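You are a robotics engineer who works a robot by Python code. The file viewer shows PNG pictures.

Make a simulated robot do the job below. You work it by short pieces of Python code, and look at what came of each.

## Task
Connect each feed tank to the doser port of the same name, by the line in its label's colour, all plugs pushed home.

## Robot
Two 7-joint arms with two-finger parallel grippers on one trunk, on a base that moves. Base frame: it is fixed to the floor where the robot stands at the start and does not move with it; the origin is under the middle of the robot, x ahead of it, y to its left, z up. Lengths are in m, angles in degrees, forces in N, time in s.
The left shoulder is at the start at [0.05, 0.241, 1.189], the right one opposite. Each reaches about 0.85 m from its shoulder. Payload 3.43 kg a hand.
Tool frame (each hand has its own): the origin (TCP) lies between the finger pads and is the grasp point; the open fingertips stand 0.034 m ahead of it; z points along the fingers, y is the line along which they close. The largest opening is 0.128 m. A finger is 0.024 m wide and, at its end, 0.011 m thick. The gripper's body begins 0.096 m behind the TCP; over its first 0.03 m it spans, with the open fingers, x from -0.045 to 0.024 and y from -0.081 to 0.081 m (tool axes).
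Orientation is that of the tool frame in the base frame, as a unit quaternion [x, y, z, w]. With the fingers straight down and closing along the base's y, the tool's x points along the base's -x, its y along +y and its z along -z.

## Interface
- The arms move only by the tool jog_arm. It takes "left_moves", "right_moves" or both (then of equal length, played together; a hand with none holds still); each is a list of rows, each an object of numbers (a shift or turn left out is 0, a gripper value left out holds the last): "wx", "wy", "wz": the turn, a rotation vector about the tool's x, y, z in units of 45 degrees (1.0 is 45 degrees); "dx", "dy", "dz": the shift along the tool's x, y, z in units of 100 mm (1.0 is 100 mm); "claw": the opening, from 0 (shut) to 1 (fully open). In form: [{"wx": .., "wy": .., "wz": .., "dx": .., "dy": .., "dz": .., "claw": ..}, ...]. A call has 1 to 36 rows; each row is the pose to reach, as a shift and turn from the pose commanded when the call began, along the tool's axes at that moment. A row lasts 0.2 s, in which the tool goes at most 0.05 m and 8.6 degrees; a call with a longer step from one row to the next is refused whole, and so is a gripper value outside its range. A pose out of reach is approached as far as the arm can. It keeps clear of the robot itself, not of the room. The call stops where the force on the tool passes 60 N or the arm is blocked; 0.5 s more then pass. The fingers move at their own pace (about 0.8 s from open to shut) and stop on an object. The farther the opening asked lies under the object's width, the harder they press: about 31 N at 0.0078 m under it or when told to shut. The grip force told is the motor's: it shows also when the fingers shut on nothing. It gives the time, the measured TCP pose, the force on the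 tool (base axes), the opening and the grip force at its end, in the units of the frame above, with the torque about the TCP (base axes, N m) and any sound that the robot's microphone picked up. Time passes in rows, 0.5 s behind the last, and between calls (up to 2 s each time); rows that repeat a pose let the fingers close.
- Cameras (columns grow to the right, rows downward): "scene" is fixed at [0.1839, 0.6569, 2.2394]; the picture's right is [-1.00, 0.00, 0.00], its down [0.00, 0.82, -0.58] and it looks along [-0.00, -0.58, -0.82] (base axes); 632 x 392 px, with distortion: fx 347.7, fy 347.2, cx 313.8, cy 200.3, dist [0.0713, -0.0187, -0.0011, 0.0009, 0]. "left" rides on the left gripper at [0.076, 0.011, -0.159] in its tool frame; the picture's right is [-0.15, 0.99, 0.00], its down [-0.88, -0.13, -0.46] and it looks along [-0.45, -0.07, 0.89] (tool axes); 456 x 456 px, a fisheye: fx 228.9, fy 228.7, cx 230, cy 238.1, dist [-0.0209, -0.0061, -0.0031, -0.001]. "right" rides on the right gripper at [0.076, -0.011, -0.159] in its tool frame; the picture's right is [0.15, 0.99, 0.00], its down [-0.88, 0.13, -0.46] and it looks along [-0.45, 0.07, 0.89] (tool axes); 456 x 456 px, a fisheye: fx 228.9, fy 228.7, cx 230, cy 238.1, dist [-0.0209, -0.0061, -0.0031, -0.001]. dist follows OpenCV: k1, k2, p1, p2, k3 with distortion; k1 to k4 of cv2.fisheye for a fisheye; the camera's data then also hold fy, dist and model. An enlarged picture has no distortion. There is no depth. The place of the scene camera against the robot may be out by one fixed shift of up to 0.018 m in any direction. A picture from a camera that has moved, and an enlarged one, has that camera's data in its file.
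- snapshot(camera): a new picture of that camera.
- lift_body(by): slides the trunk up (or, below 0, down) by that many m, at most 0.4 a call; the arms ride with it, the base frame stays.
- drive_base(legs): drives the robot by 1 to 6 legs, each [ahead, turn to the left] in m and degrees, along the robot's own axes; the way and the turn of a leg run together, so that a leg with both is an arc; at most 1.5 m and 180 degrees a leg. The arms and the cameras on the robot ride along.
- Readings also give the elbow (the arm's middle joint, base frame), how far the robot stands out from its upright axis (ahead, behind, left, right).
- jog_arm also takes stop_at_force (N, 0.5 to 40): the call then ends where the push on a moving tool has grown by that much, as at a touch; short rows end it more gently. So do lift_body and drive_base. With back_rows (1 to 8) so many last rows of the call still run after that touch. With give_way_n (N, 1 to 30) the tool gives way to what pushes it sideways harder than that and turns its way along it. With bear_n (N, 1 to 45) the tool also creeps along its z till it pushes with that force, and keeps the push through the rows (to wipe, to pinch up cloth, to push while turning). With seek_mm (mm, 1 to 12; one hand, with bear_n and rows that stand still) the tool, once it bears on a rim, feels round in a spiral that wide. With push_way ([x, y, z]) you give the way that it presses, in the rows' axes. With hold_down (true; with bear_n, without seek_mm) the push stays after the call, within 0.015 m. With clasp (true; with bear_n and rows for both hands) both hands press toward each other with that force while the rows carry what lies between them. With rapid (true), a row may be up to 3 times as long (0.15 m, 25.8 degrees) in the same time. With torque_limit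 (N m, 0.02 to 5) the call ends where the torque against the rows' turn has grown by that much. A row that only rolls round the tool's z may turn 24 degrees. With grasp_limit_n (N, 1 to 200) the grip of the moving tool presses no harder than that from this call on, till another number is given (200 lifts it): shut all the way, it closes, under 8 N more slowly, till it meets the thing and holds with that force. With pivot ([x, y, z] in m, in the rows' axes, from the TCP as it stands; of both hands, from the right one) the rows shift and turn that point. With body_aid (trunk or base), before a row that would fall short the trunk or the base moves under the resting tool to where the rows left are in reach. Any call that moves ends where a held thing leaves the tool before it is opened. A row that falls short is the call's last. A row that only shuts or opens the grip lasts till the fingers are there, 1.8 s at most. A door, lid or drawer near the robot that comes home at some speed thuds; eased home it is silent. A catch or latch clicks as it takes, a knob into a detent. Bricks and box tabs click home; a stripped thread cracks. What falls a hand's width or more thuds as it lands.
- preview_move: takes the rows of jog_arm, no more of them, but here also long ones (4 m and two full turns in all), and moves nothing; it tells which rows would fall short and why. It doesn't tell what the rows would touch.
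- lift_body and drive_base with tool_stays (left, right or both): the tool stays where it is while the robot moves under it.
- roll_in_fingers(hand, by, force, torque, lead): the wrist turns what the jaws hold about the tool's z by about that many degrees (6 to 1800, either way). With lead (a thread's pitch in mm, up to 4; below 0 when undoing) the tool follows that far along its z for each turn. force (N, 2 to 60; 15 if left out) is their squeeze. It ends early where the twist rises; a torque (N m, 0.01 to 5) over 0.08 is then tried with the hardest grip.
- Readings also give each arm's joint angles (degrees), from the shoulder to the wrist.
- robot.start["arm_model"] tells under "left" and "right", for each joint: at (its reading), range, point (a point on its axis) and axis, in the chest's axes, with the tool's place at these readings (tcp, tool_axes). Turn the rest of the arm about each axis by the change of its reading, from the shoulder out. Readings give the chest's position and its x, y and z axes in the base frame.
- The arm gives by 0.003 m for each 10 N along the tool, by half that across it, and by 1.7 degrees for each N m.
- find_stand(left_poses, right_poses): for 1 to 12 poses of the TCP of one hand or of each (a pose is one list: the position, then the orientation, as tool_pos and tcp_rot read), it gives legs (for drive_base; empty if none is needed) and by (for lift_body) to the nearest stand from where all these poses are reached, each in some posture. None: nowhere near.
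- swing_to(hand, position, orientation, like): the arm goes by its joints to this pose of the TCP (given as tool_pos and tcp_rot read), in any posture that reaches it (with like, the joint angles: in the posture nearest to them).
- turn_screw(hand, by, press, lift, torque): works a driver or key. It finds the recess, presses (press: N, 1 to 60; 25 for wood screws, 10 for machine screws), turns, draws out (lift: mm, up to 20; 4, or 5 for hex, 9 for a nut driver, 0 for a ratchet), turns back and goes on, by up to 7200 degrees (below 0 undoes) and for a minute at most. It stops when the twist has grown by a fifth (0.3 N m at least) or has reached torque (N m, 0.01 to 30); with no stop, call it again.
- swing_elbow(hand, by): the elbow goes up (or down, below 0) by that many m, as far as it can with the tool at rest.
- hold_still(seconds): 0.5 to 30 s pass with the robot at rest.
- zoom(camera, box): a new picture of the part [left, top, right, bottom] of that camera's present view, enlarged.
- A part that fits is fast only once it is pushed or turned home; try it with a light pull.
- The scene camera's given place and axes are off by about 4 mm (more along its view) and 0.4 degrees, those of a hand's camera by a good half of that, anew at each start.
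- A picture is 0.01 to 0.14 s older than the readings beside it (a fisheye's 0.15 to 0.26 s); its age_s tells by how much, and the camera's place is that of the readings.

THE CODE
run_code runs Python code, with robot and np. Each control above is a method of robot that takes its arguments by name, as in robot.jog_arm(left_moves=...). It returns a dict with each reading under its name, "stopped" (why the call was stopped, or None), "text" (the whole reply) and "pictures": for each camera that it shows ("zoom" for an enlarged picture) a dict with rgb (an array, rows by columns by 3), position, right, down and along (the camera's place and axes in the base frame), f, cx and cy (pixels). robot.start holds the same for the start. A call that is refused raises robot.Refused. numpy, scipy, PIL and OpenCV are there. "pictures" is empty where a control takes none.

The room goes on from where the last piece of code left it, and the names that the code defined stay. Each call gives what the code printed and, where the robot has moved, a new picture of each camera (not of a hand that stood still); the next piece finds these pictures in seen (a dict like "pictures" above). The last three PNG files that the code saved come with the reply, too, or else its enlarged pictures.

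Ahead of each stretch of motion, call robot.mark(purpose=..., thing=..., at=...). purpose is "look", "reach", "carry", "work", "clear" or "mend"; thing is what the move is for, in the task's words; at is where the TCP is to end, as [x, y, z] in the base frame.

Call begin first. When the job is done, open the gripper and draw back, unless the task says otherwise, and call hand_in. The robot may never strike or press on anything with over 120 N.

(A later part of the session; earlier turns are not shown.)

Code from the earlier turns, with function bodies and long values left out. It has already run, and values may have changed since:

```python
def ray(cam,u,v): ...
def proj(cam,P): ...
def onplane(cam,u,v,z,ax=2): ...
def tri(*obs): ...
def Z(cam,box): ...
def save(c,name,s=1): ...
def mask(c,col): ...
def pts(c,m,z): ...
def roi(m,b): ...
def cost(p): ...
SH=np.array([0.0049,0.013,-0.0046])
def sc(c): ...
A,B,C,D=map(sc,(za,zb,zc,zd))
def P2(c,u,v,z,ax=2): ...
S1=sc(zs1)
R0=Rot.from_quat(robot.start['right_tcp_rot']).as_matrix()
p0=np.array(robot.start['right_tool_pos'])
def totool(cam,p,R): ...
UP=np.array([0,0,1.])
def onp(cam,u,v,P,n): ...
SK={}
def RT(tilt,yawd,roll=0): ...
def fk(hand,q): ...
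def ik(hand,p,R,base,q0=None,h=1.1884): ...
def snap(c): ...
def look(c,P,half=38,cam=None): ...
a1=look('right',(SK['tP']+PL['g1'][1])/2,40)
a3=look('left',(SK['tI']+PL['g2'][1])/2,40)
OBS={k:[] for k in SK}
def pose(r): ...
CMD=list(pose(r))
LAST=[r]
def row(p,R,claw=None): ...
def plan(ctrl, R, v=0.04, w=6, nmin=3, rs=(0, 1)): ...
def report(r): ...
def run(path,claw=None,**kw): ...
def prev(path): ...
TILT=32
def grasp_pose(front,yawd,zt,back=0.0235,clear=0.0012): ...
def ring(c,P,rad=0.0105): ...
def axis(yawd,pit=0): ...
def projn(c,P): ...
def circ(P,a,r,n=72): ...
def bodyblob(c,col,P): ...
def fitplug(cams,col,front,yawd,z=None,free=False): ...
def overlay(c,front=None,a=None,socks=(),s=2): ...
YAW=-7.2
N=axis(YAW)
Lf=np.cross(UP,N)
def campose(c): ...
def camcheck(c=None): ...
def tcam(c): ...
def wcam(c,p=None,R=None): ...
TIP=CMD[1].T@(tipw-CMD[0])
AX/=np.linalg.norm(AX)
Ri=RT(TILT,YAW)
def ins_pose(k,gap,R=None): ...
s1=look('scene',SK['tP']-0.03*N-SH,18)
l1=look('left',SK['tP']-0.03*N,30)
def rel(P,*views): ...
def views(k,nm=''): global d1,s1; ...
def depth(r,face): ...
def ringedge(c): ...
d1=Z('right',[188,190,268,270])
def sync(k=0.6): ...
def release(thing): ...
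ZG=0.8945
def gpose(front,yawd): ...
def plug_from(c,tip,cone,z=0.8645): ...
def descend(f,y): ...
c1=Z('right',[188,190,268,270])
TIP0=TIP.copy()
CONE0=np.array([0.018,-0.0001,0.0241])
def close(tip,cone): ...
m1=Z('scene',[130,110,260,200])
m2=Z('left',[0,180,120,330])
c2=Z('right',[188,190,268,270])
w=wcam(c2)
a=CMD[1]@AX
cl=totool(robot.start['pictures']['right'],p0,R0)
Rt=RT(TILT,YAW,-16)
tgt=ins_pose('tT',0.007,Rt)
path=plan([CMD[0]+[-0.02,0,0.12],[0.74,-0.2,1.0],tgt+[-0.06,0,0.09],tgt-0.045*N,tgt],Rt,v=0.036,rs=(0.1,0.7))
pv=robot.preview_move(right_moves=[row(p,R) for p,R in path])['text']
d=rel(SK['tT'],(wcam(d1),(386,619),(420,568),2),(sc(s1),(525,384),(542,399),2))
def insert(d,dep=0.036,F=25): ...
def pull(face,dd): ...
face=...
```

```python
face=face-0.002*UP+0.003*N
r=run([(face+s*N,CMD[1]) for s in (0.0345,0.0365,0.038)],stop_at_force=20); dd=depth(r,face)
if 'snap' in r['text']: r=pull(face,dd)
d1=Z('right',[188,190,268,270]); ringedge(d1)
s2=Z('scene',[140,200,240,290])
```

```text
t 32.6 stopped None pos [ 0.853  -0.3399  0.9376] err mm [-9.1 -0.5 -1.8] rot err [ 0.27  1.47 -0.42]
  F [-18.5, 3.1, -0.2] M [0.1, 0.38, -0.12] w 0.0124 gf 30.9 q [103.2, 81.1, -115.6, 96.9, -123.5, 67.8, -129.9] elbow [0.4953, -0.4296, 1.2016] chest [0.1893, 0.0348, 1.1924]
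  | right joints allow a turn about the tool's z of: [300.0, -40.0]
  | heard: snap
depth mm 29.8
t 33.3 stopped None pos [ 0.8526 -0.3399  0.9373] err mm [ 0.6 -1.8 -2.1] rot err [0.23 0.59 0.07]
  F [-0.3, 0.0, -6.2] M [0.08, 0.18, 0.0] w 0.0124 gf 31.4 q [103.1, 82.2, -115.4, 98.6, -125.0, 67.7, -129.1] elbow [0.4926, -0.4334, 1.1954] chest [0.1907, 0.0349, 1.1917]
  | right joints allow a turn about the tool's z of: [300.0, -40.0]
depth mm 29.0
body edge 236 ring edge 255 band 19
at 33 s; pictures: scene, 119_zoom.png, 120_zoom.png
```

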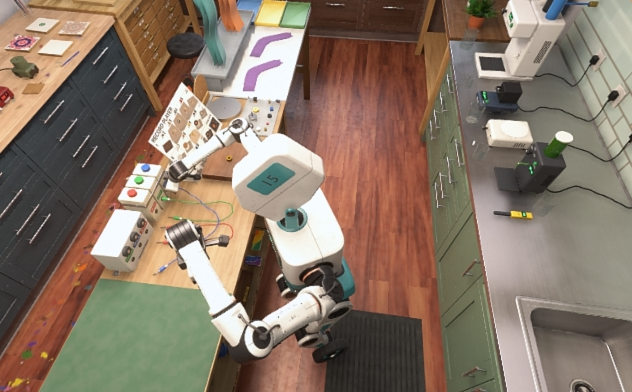

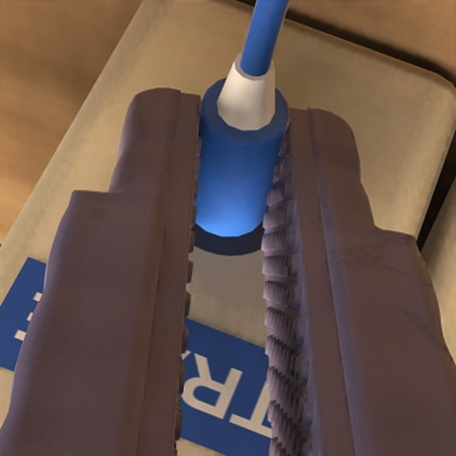

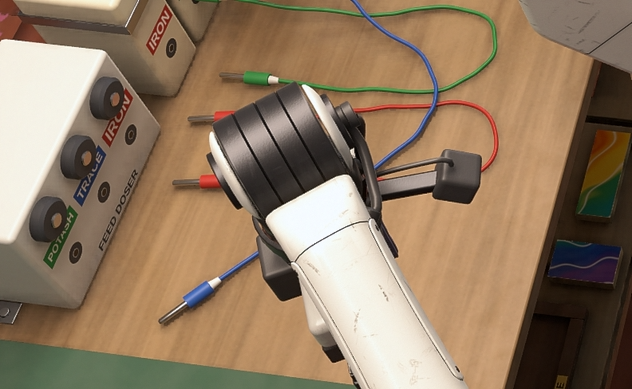

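```python
r=run([(CMD[0]-0.002*N-0.0012*UP,CMD[1])]*2); dd2=depth(r,face); d1=Z('right',[188,190,268,270]); ringedge(d1)
def scene_plug(c,tip,cone):
    a=onplane(sc(c),*tip,0.863); b=onplane(sc(c),*cone,0.863); y=np.degrees(np.arctan2(*(a-b)[[1,0]])); f=(a+b)/2+0.0042*axis(y)+[0.001,0.001,0.0015]; print(f,y); return f,y
fb,yb=scene_plug(s2,(160,322),(219,280))
if r['right_force'][0]>2 and dd2>0.027:
    release('blue line plug in TRACE tank')
    g,Rg=gpose(fb,yb); pre=g-0.006*axis(yb)+0.03*UP
    path=plan([CMD[0]+[-0.05,0.05,0.02],pre+[-0.02,-0.04,0.06],pre],Rg,rs=(0.05,1))
    pv=robot.preview_move(right_moves=[row(p,R) for p,R in path])['text']; print(pv)
    if 'every row' in pv:
        robot.mark(purpose='reach',thing='other blue line plug',at=g.tolist())
        r=run(path+path[-1:]); sync()
        b1=look('right',fb-0.01*N,38); save(overlay(wcam(b1),fb,axis(yb)),'o.png')
        save(look('scene',SK['tP']-0.03*N-SH,22),'s.png')
```

```text
t 33.8 stopped None pos [ 0.8533 -0.3408  0.9376] err mm [ 3.3 -2.9 -0.6] rot err [0.2  0.28 0.24]
  F [3.5, 0.4, -6.6] M [0.1, 0.11, 0.04] w 0.0124 gf 30.9 q [103.0, 82.5, -115.3, 99.0, -125.6, 67.4, -128.8] elbow [0.4931, -0.4354, 1.1984] chest [0.1909, 0.035, 1.1918]
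  | right joints allow a turn about the tool's z of: [300.0, -40.0]
depth mm 28.9
body edge 236 ring edge 255 band 19
[0.8336 0.0591 0.8645] 43.378280540379066
t 36.1 stopped None pos [ 0.8312 -0.3373  0.9667] err mm [ 1.  -1.9  0.5] rot err [0.21 0.12 0.14]
  F [-0.1, 0.5, 0.5] M [-0.01, 0.02, 0.0] w 0.0363 gf 0.1 q [105.7, 86.6, -112.2, 105.4, -125.3, 73.6, -130.3] elbow [0.4695, -0.4431, 1.1952] chest [0.19, 0.0362, 1.192]
  | right joints allow a turn about the tool's z of: [300.0, -40.0]
every row is in reach
t 39.4 stopped None pos [0.8042 0.0312 0.9243] err mm [-0.5 -0.6 -0.2] rot err [-0.03  0.15 -0.04]
  F [0.1, 0.0, 0.6] M [-0.03, 0.0, 0.0] w 0.0363 gf 0.0 q [96.1, 53.6, -109.9, 103.0, -108.6, 47.2, -143.7] elbow [0.5961, -0.3216, 1.2083] chest [0.1898, 0.0351, 1.1909]
  | right joints allow a turn about the tool's z of: [330.0, -30.0]
cam-tcp [0.8042 0.0306 0.926 ] vs cmd mm [-0.4 -1.1  1.5] [-0.07  0.16  0.07]
at 39 s; pictures: scene, right, o.png, s.png
```

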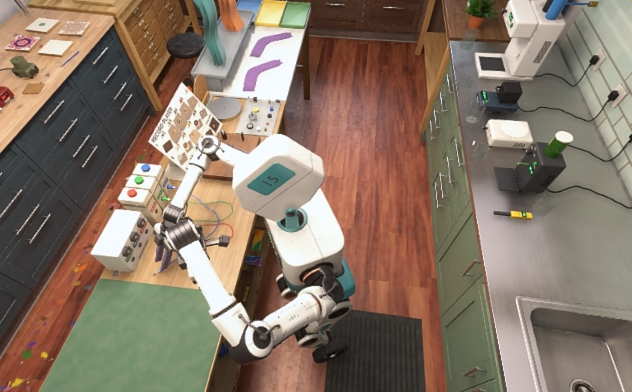

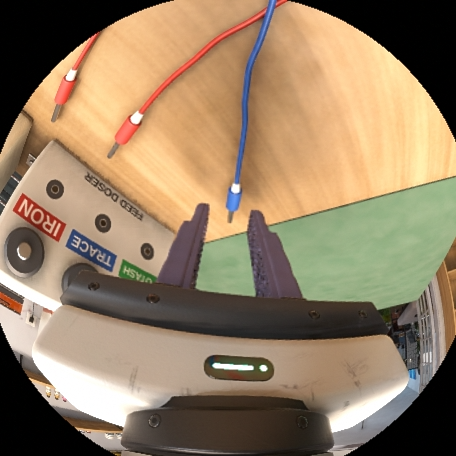

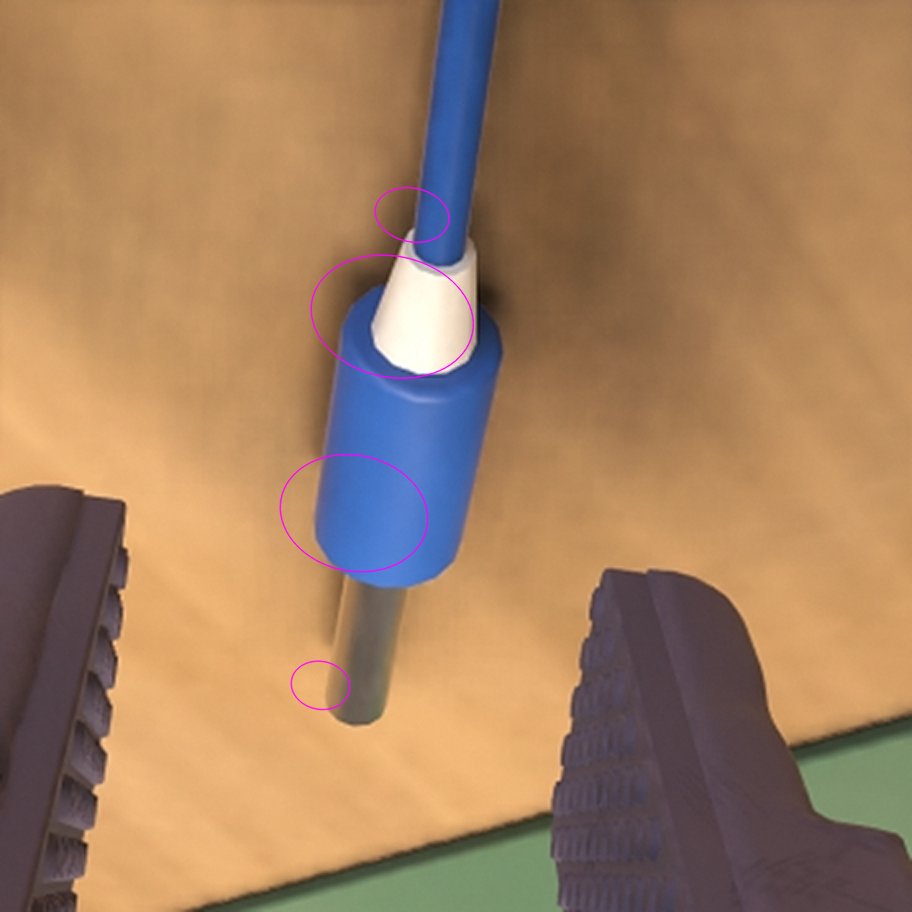

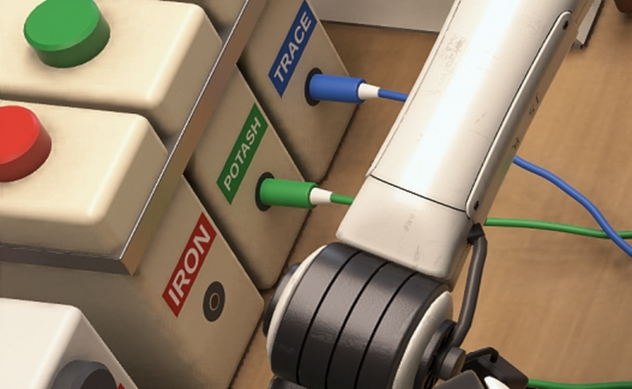

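```python
for k in ('dI','dT','dP'):
    c=wcam(look('right',SK[k],38)); q=ring(c,SK[k])
    if q: OBS[k].append((c,q[0],q[1])); print(k,tri(*OBS[k]),SK[k])
fb,yb,zz=plug_from(b1,(356,700),(440,250))
def descend(f,y):
    g,Rg=gpose(f,y); g[2]=ZG
    path=plan([g+[0,0,0.015],g],Rg,v=0.01)
    r=run(path+path[-1:],stop_at_force=3)
    if r['stopped']: CMD[0]=np.r_[g[:2],CMD[0][2]]
    sync(0.4)
    global c1
    c1=Z('right',[188,190,268,270]); w=wcam(c1); a=CMD[1]@AX
    save(overlay(w,CMD[0]+CMD[1]@TIP-0.028*a,a),'o.png'); return r
r=descend(fb,yb)
```

```text
dI (array([ 0.9226, -0.1015,  0.905 ]), [0.0018, 0.0018]) [ 0.9174 -0.1052  0.909 ]
dT (array([ 0.9265, -0.0377,  0.9075]), [0.0021, 0.0015, 0.0031]) [ 0.9256 -0.0398  0.9093]
dP (array([0.9338, 0.0275, 0.9083]), [0.0019, 0.0014, 0.0032]) [0.9338 0.0256 0.9094]
tip [0.8525 0.0824 0.8645] len 0.0644 yaw 44.4 z by size 0.8642
t 41.2 stopped None pos [0.8064 0.0386 0.8963] err mm [-2.  -0.6  1.8] rot err [-0.11 -0.41  0.06]
  F [-1.3, -0.4, 0.2] M [0.01, 0.0, 0.01] w 0.0363 gf 0.0 q [92.2, 51.5, -110.6, 100.4, -112.3, 43.6, -142.8] elbow [0.6051, -0.3098, 1.1903] chest [0.1896, 0.035, 1.1909]
  | right joints allow a turn about the tool's z of: [330.0, -30.0]
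cam-tcp [0.8075 0.0385 0.8956] vs cmd mm [-0.9 -0.7  1.1] [-0.05 -0.38  0.12]
at 41 s; pictures: scene, right, o.png
```

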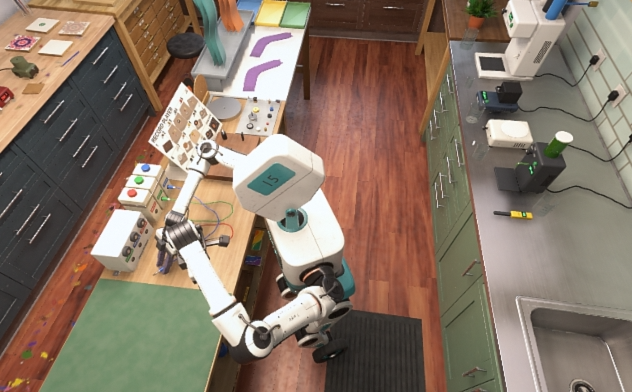

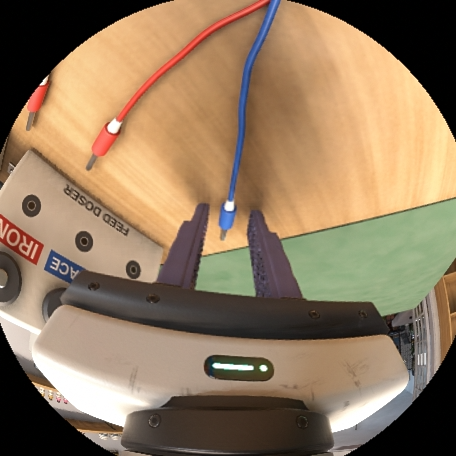

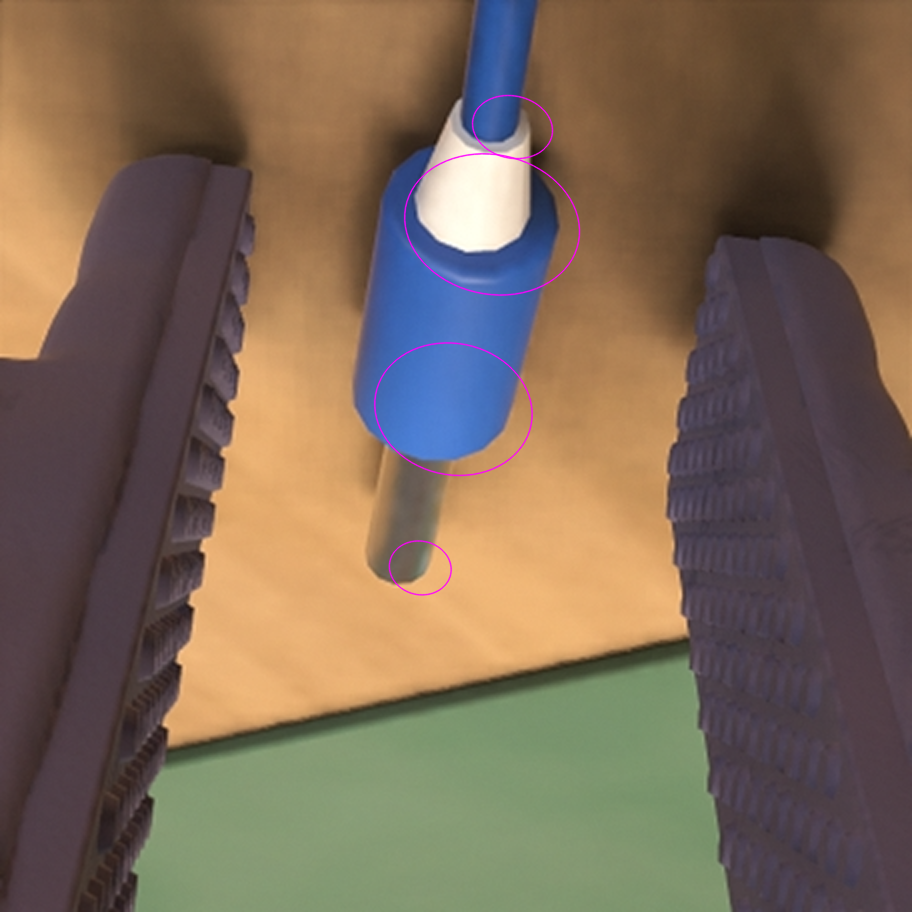

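```python
def close(tip,cone,dz=0):
    w=wcam(c1); z=CMD[0][2]-0.030+dz
    dl=(P2(w,*tip,z)+P2(w,*cone,z))/2-(CMD[0]+CMD[1]@(TIP0+CONE0)/2); dl[2]=dz; print('shift',dl)
    return run([(CMD[0]+dl,CMD[1])]*2,claw=[0.2,0])
r=close((398,557),(493,124),-0.0013)
def carry(k,ctrl,thing,R=None,**kw):
    R=Ri if R is None else R; tgt=ins_pose(k,0.006,R)
    path=plan(ctrl(tgt)+[tgt],R,**kw); gaps=[(SK[k]-p-Q@TIP)@N for p,Q in path]; print('gaps',np.round(gaps,3))
    pv=robot.preview_move(right_moves=[row(p,Q) for p,Q in path])['text']; print(pv)
    assert min(gaps)>0.0055 and 'every row' in pv and 0.011<LAST[0]['right_grip_width']<0.0145
    robot.mark(purpose='carry',thing=thing,at=ins_pose(k,-0.029,R).tolist())
    r=run(path+path[-1:]); sync(); global l1; l1=views(k); return r
r=carry('dT',lambda t:[CMD[0]+[0,0,0.05],t-0.03*N+0.005*UP],'blue line plug to doser TRACE port',v=0.03,w=7.5,rs=(0.05,0.95))
```

```text
shift [ 0.0016 -0.0008 -0.0013]
t 42.1 stopped None pos [0.8097 0.0368 0.8945] err mm [ 0.3 -1.3  0.7] rot err [ 0.21 -0.17  0.26]
  F [-2.2, -0.7, 3.1] M [0.03, 0.07, 0.02] w 0.0127 gf 31.3 q [92.1, 51.7, -110.5, 99.9, -111.4, 43.0, -144.0] elbow [0.603, -0.3121, 1.1909] chest [0.1896, 0.0358, 1.1916]
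  | right joints allow a turn about the tool's z of: [330.0, -30.0]
gaps [0.086 0.085 0.08  0.073 0.064 0.054 0.043 0.033 0.023 0.014 0.008 0.006]
every row is in reach
t 45.0 stopped None pos [ 0.8564 -0.0308  0.9391] err mm [-1.3  0.3 -0.4] rot err [ 0.09 -0.12  0.19]
  F [0.6, 0.6, -0.7] M [-0.01, 0.02, 0.0] w 0.0127 gf 30.6 q [95.9, 46.3, -107.7, 95.7, -120.2, 71.4, -93.6] elbow [0.6146, -0.2837, 1.2082] chest [0.1901, 0.0359, 1.1918]
  | right joints allow a turn about the tool's z of: [300.0, -80.0]
cam-tcp [ 0.8577 -0.0322  0.9387] vs cmd mm [ 0.  -1.  -0.8] [ 0.06 -0.19  0.11]
at 45 s; pictures: scene, right, o.png, s.png, l.png
```

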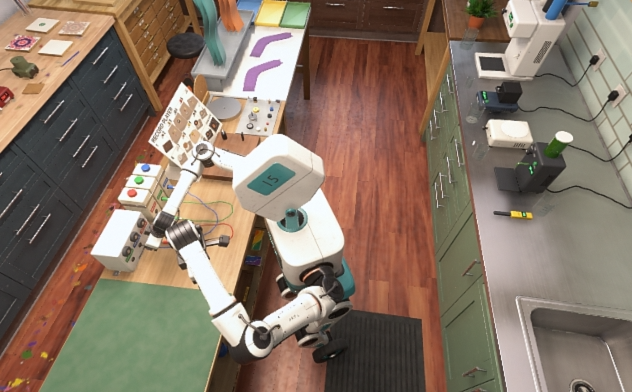

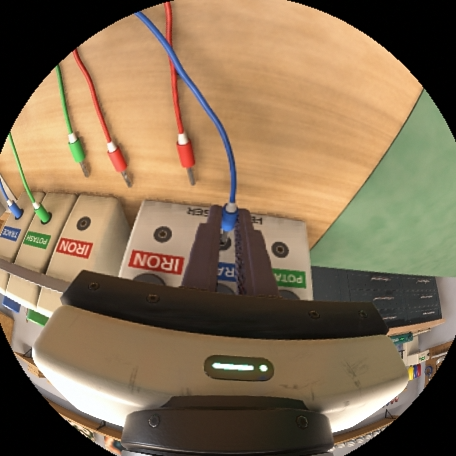

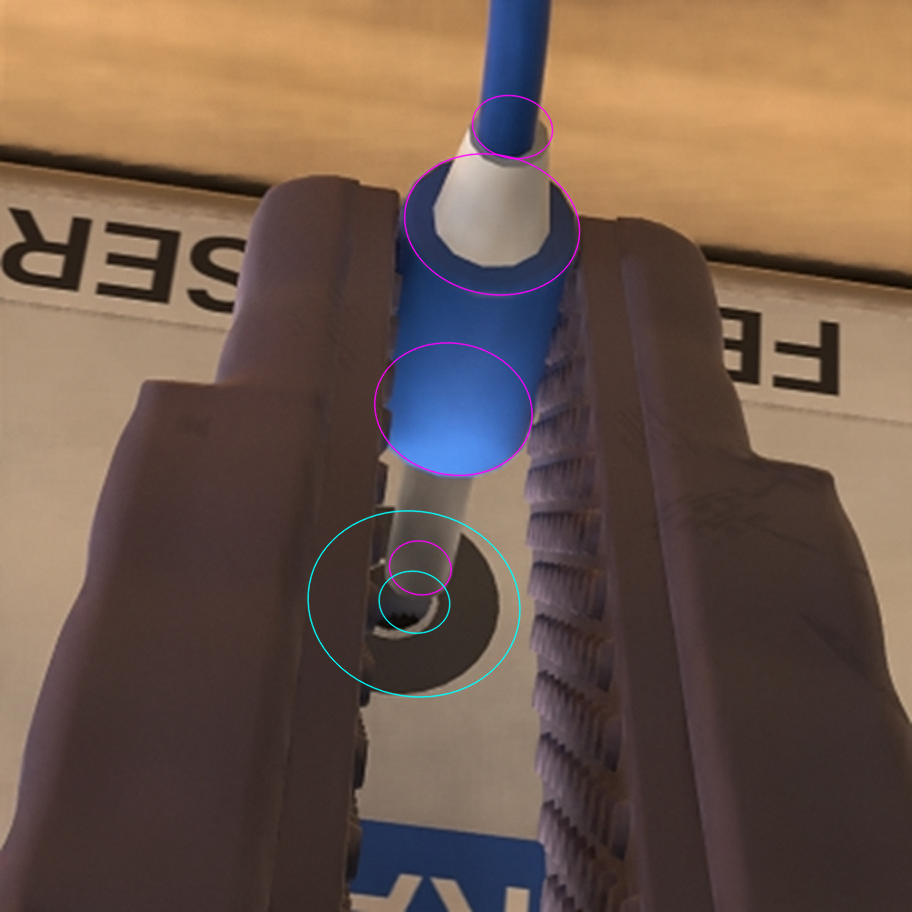

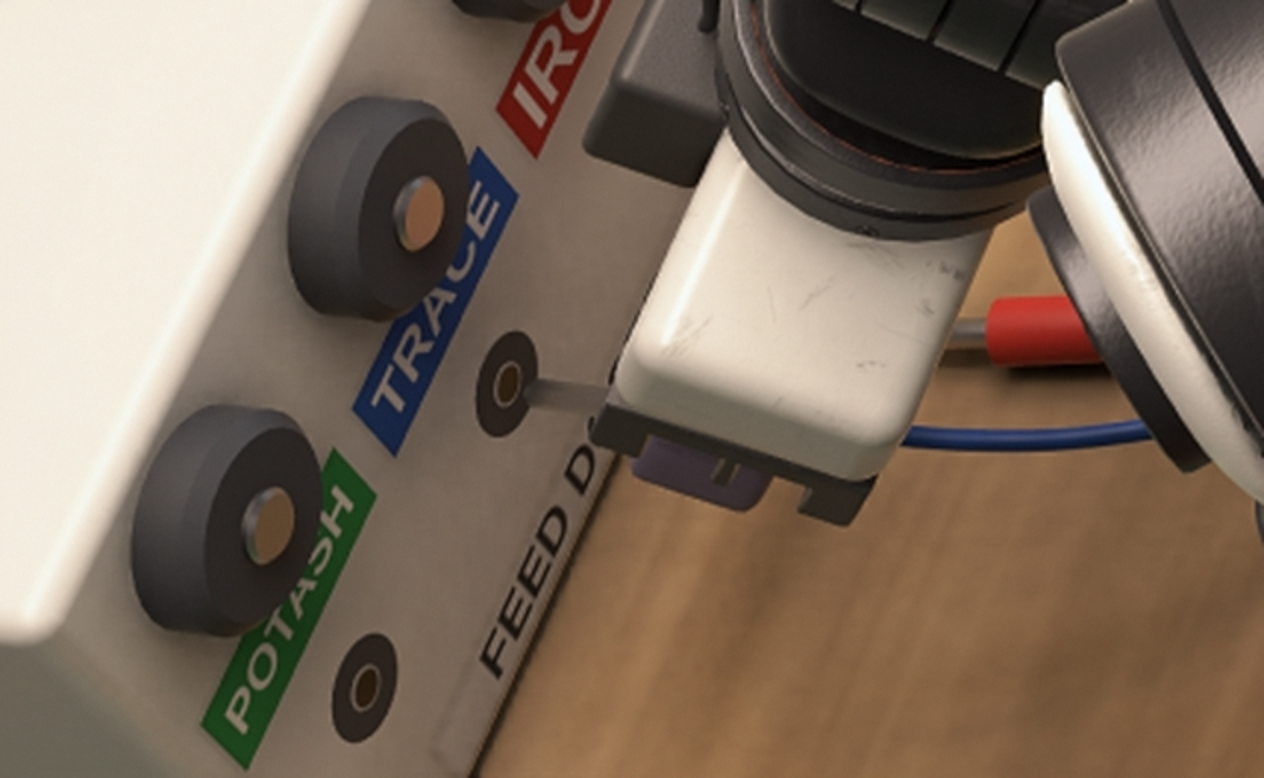

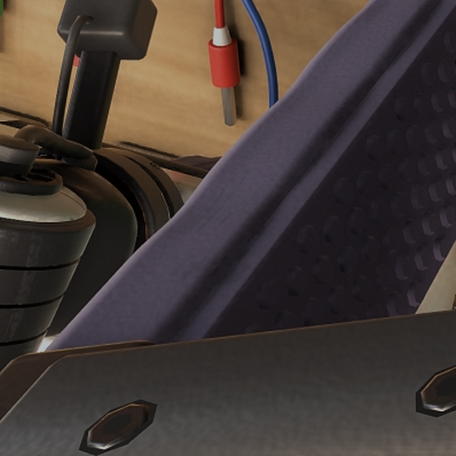

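```python
for k in ('tT','tP','tI'): SK[k]=SK[k]+0.0006*N
def rel1(k,s_,t_):
    w=wcam(d1); tipw=CMD[0]+CMD[1]@TIP
    t=P2(w,*t_,tipw[2]); s=onp(w,s_[0]/2-.25,s_[1]/2-.25,SK[k],N); d=np.array([(s-t)@a for a in (N,Lf,UP)]); print('rel1 mm',(d*1000).round(2)); return d
rel(SK['dT'],(wcam(d1),(394,598),(417,570),2),(sc(s1),(507,384),(527,393),2))
d=rel1('dT',(394,598),(417,570))
def insert(d,dep=0.037,F=25):
    p=CMD[0]+d[1]*Lf+d[2]*UP; R=CMD[1]; face=p+d[0]*N
    ss=[d[0]*0.2,d[0]*0.5]+list(d[0]+np.array([-0.0005,0.002,0.006,0.011,0.016,0.020,0.024,0.028,0.031,0.034,dep]))
    r=run([(p+s*N,R) for s in ss],stop_at_force=F); dd=depth(r,face); return r,face,dd
def pull(face,dd):
    s0=(CMD[0]-face)@N; s1_=dd-0.003
    r=run([(face+s*N-0.0008*UP,CMD[1]) for s in ((s0+s1_)/2,s1_,s1_)]); depth(r,face); return r
def home(k,d,thing):
    global r,face,dd
    assert np.abs(d[1:]).max()<0.005
    robot.mark(purpose='work',thing=thing,at=ins_pose(k,-0.029).tolist())
    r,face,dd=insert(d)
    if 'snap' in r['text']: r=pull(face,dd)
    views(k); ringedge(d1)
home('dT',d,'blue line plug into doser TRACE port')
```

```text
socket - tip (N,L,U) mm [ 4.64 -1.62  0.74] res px [ 0.6 -0.4 -0.4 -1.3]
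rel1 mm [ 5.71 -1.67  0.16]
t 48.0 stopped None pos [ 0.8923 -0.0379  0.9385] err mm [-7.2  0.5 -0.8] rot err [-0.08  0.93 -0.07]
  F [-16.3, -1.9, 1.3] M [0.0, 0.25, -0.16] w 0.0127 gf 30.9 q [94.8, 43.9, -106.7, 85.7, -116.7, 68.3, -101.2] elbow [0.6168, -0.2719, 1.2055] chest [0.1889, 0.0357, 1.1902]
  | right joints allow a turn about the tool's z of: [300.0, -70.0]
  | heard: snap
depth mm 29.5
t 48.6 stopped None pos [ 0.8917 -0.0372  0.9389] err mm [ 2.7 -0.2  0.4] rot err [-0.07 -0.13  0.07]
  F [2.6, -0.8, -2.0] M [-0.03, -0.02, -0.05] w 0.0127 gf 31.7 q [94.9, 44.5, -106.9, 87.5, -118.6, 68.4, -99.3] elbow [0.6167, -0.2726, 1.2061] chest [0.1907, 0.0355, 1.1907]
  | right joints allow a turn about the tool's z of: [300.0, -80.0]
depth mm 29.3
body edge 238 ring edge 257 band 19
at 49 s; pictures: scene, right, o.png, s.png, l.png
```

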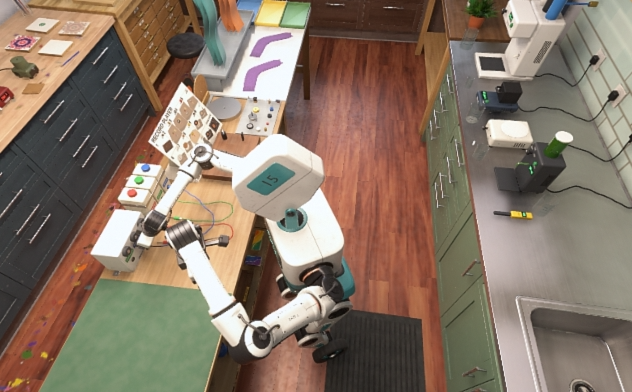

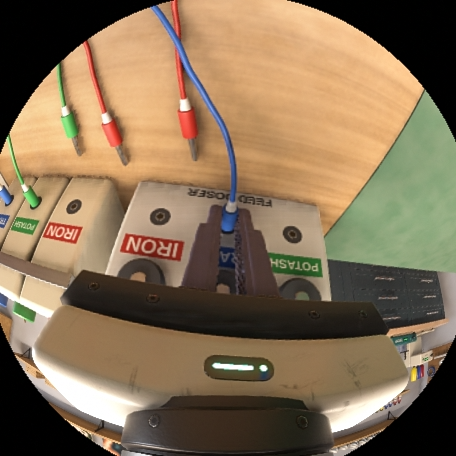

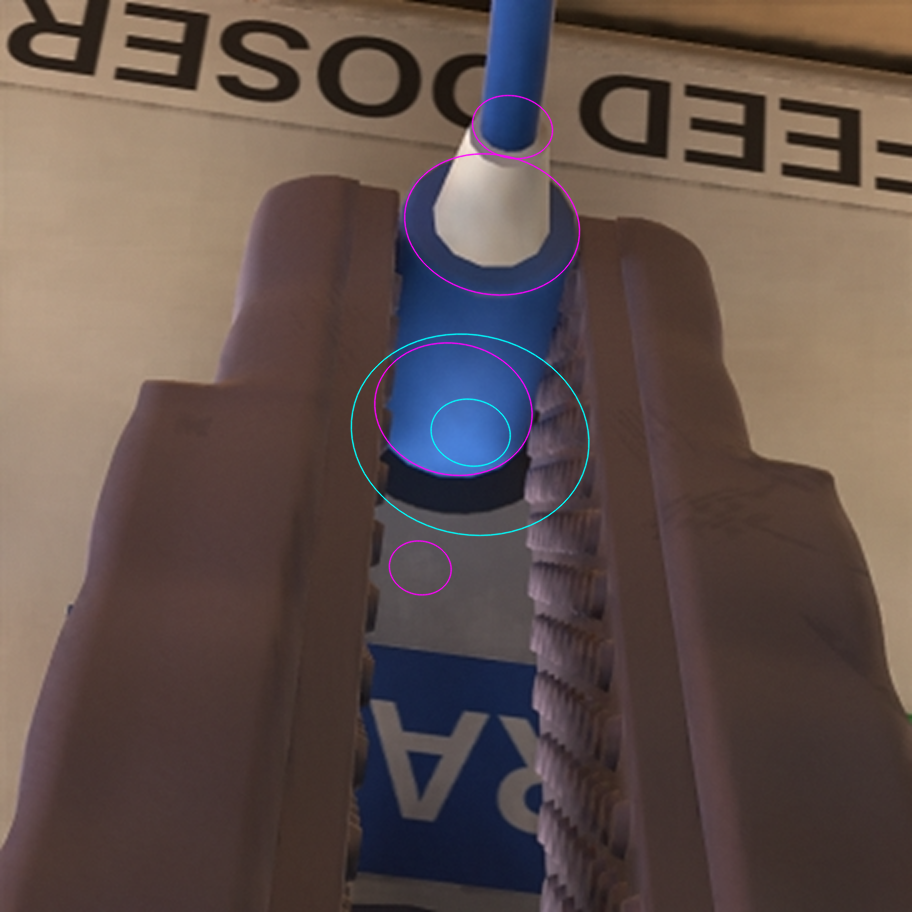

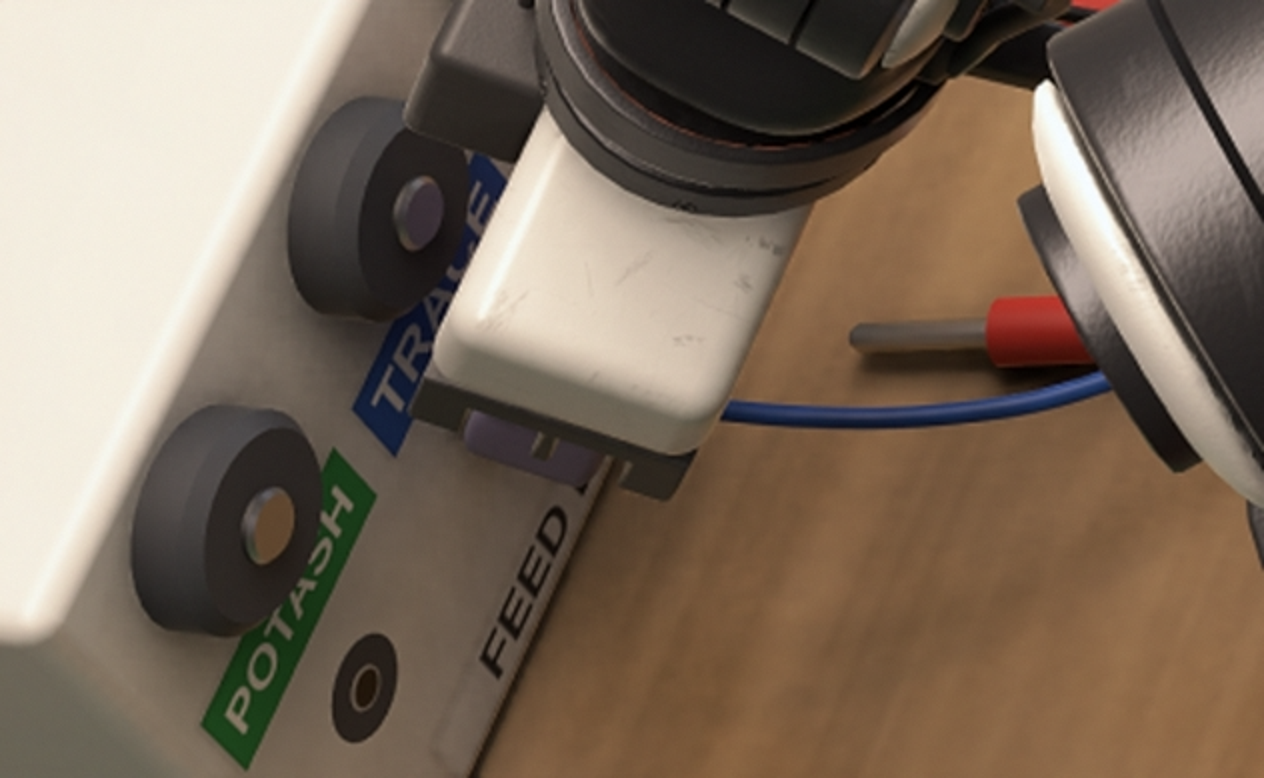

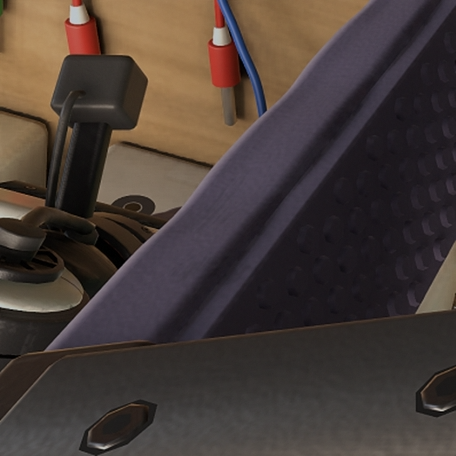

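```python
for z in (0.885,0.895,0.905): print(z,[onplane(l1,*q,z)[:2] for q in ((262,110),(250,60),(226,10))],[P2(sc(s1),*q,z)[:2] for q in ((900,417),(1100,385))])
print('r2',onplane(l1,230,123,0.8645),onplane(l1,221,30,0.8645))
for k in ('dI','dT','dP'): SK[k]=SK[k]-0.0015*Lf
SK['tI']=SK['tI']-0.0007*Lf
def togo(f,y,ctrl,thing,claw=0.28):
    global b1
    g,Rg=gpose(f,y); pre=g-0.006*axis(y)+0.03*UP
    path=plan(ctrl(pre)+[pre],Rg,v=0.035); pv=robot.preview_move(right_moves=[row(p,R) for p,R in path])['text']; print(pv); assert 'every row' in pv
    robot.mark(purpose='reach',thing=thing,at=g.tolist())
    r=run(path+path[-1:],claw=claw); sync()
    b1=look('right',f-0.01*N,38); save(overlay(wcam(b1),f,axis(y)),'o.png'); return r
release('blue line plug in doser TRACE port')
fb,yb=np.array([0.8525,-0.075,0.8645]),3.0
r=togo(fb,yb,lambda p:[p+[0.005,0,0.05]],'red line plug',claw=0.21)
save(look('scene',SK['dT']-0.03*N-SH,22),'s.png')
```

```text
0.885 [array([ 0.8486, -0.0452]), array([ 0.817 , -0.0506]), array([ 0.7883, -0.062 ])] [array([ 0.8542, -0.0448]), array([ 0.816 , -0.0519])]
0.895 [array([ 0.8407, -0.0401]), array([ 0.8097, -0.0454]), array([ 0.7815, -0.0566])] [array([ 0.8493, -0.0395]), array([ 0.8114, -0.0466])]
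0.905 [array([ 0.8328, -0.035 ]), array([ 0.8024, -0.0402]), array([ 0.7748, -0.0512])] [array([ 0.8443, -0.0342]), array([ 0.8067, -0.0412])]
r2 [ 0.8781 -0.0738  0.8645] [ 0.8158 -0.0763  0.8645]
t 50.1 stopped None pos [ 0.8699 -0.0342  0.9657] err mm [ 0.7  0.3 -0.8] rot err [-0.04 -0.24 -0.04]
  F [0.5, 0.2, -0.2] M [0.03, 0.04, 0.01] w 0.0356 gf 0.0 q [98.0, 46.4, -105.9, 93.6, -117.6, 73.0, -97.5] elbow [0.611, -0.2848, 1.2186] chest [0.1907, 0.0357, 1.1914]
  | right joints allow a turn about the tool's z of: [300.0, -80.0]
every row is in reach
t 51.6 stopped None pos [ 0.8121 -0.0768  0.9253] err mm [-0.7  0.3  0.8] rot err [0.09 0.06 0.01]
  F [-1.0, -0.6, 0.0] M [-0.04, -0.06, -0.01] w 0.0267 gf 0.0 q [97.5, 60.7, -111.1, 111.2, -124.4, 65.9, -100.3] elbow [0.578, -0.3497, 1.2029] chest [0.1903, 0.035, 1.1895]
  | right joints allow a turn about the tool's z of: [320.0, -80.0]
cam-tcp [ 0.8111 -0.0765  0.9265] vs cmd mm [-1.7  0.6  2. ] [ 0.14  0.21 -0.02]
at 52 s; pictures: scene, right, o.png, s.png
```

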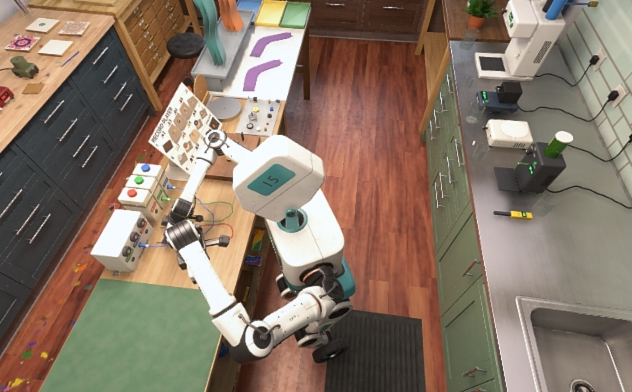

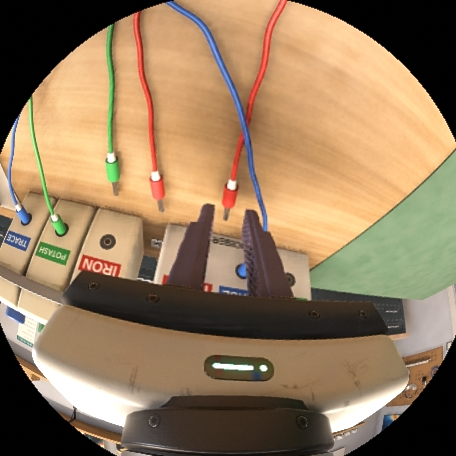

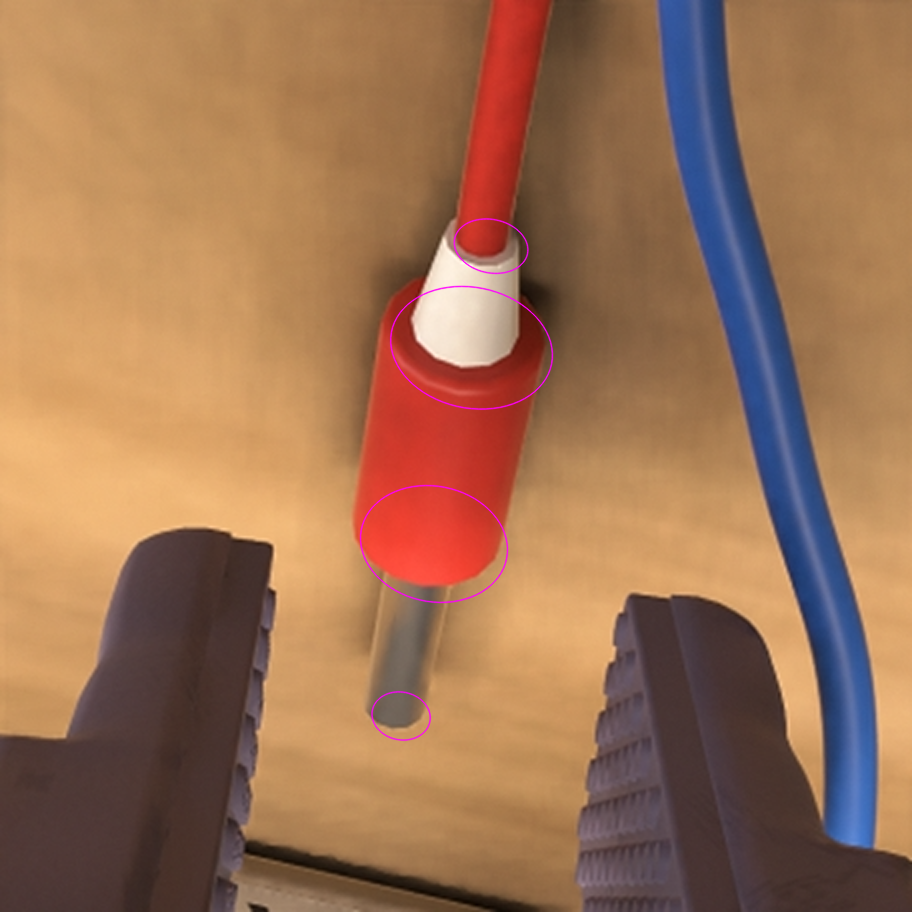

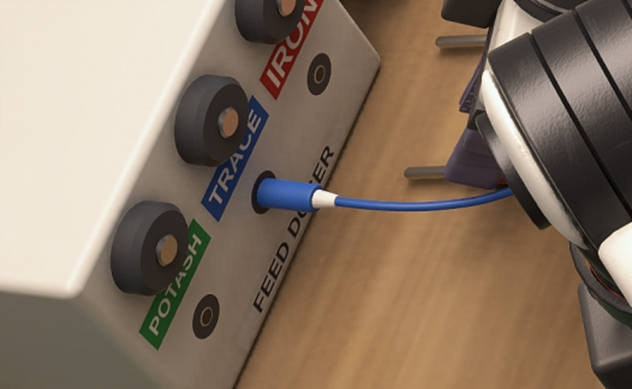

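```python
fb,yb,zz=plug_from(b1,(395,704),(482,241))
def descend(f,y,claw=None):
    g,Rg=gpose(f,y); g[2]=ZG; g=g-0.0006*Rg[:,1]
    path=plan([g+[0,0,0.015],g],Rg,v=0.01)
    r=run(path+path[-1:],claw=claw,stop_at_force=3)
    if r['stopped']: CMD[0]=np.r_[g[:2],CMD[0][2]]
    sync(0.4)
    global c1
    c1=Z('right',[188,190,268,270]); w=wcam(c1); a=CMD[1]@AX
    save(overlay(w,CMD[0]+CMD[1]@TIP-0.028*a,a),'o.png'); return r
r=descend(fb,yb,0.18)
```

```text
tip [ 0.8787 -0.0744  0.8645] len 0.0645 yaw 3.0 z by size 0.8646
t 53.7 stopped stopped in row 6 (right hand): the force on the tool changed by as much as was asked; the commanded pose now lies on the row's line, as far along as the tool got pos [ 0.816  -0.0793  0.8948] err mm [0. 0. 0.] rot err [0.09 0.06 0.03]
  F [-0.3, -0.2, -0.4] M [0.01, 0.02, -0.03] w 0.0227 gf 0.1 q [93.6, 59.4, -112.0, 108.3, -127.7, 62.5, -98.9] elbow [0.5797, -0.3474, 1.192] chest [0.1903, 0.0351, 1.1895]
  | right joints allow a turn about the tool's z of: [320.0, -80.0]
  | stopped in row 6 (right hand): the force on the tool changed by as much as was asked; the commanded pose now lies on the row's line, as far along as the tool got
cam-tcp [ 0.8175 -0.0784  0.8937] vs cmd mm [ 0.6 -0.2 -1.1] [ 0.14  0.2  -0.01]
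at 54 s; pictures: scene, right, o.png
```

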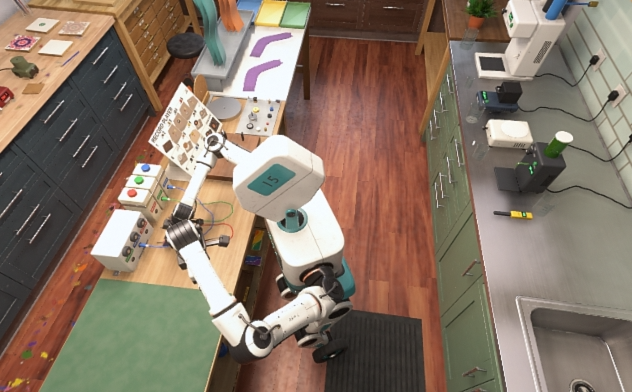

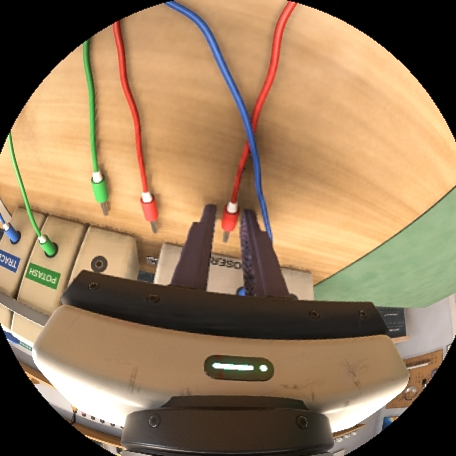

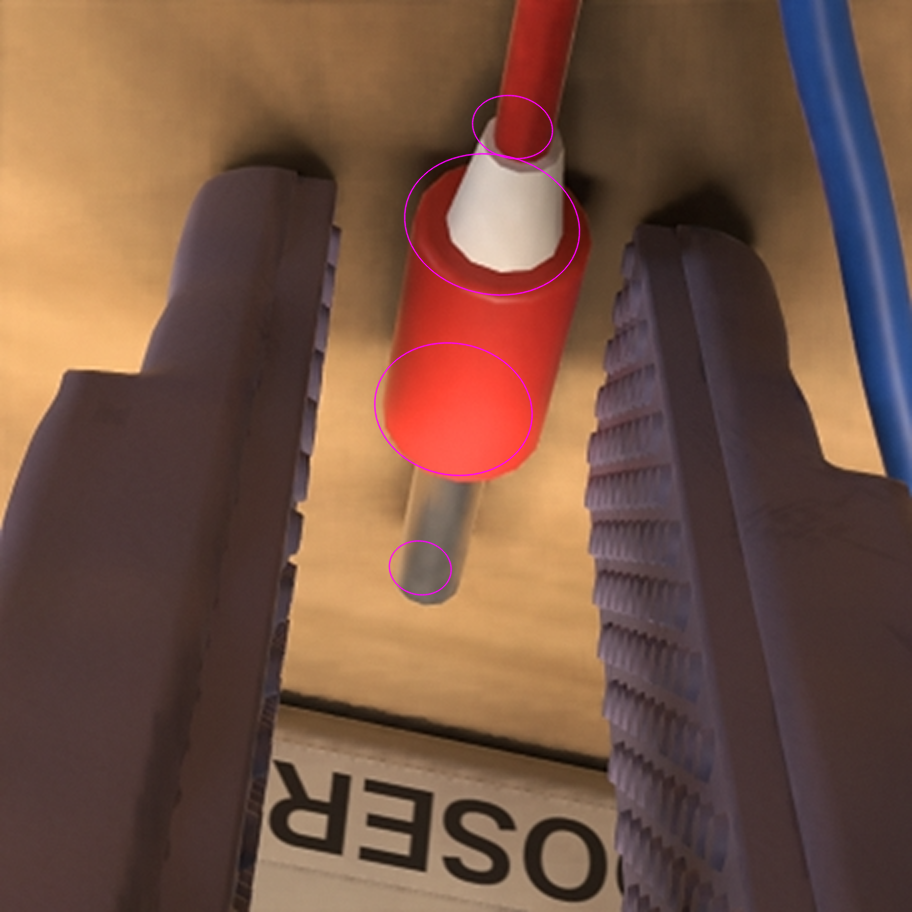

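```python
def close(tip,cone,dz=0):
    w=wcam(c1); z=CMD[0][2]-0.030+dz
    dl=(P2(w,*tip,z)+P2(w,*cone,z))/2-(CMD[0]+CMD[1]@(TIP0+CONE0)/2); dl[2]=dz; print('shift',dl)
    return run([(CMD[0]+dl,CMD[1])]*2,claw=[0.15,0])
r=close((429,578),(523,142))
r=carry('dI',lambda t:[CMD[0]+[-0.003,-0.008,0.035],t-0.022*N],'red line plug to doser IRON port',v=0.02)
```

```text
shift [0.0009 0.0011 0.    ]
t 54.6 stopped None pos [ 0.8201 -0.078   0.8958] err mm [ 2.3 -0.6  1.2] rot err [0.04 0.01 0.03]
  F [-0.1, -0.6, 0.0] M [0.0, 0.03, 0.02] w 0.0123 gf 31.0 q [93.5, 59.2, -111.9, 108.0, -127.6, 62.4, -98.9] elbow [0.5821, -0.3485, 1.191] chest [0.1903, 0.035, 1.1895]
  | right joints allow a turn about the tool's z of: [320.0, -80.0]
gaps [0.041 0.04  0.035 0.023 0.011 0.006]
every row is in reach
t 56.1 stopped None pos [ 0.8494 -0.0982  0.9404] err mm [ 0.1 -0.2  1.2] rot err [-0.08  0.15  0.02]
  F [0.8, -0.2, -0.7] M [0.03, -0.02, -0.02] w 0.0123 gf 31.0 q [97.4, 57.9, -108.5, 102.5, -121.3, 69.9, -98.1] elbow [0.5845, -0.3404, 1.2065] chest [0.1903, 0.0351, 1.1895]
  | right joints allow a turn about the tool's z of: [280.0, -80.0]
cam-tcp [ 0.8493 -0.0974  0.9419] vs cmd mm [-0.   0.6  2.7] [ 0.13 -0.03 -0.07]
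at 56 s; pictures: scene, right, o.png, s.png, l.png
```

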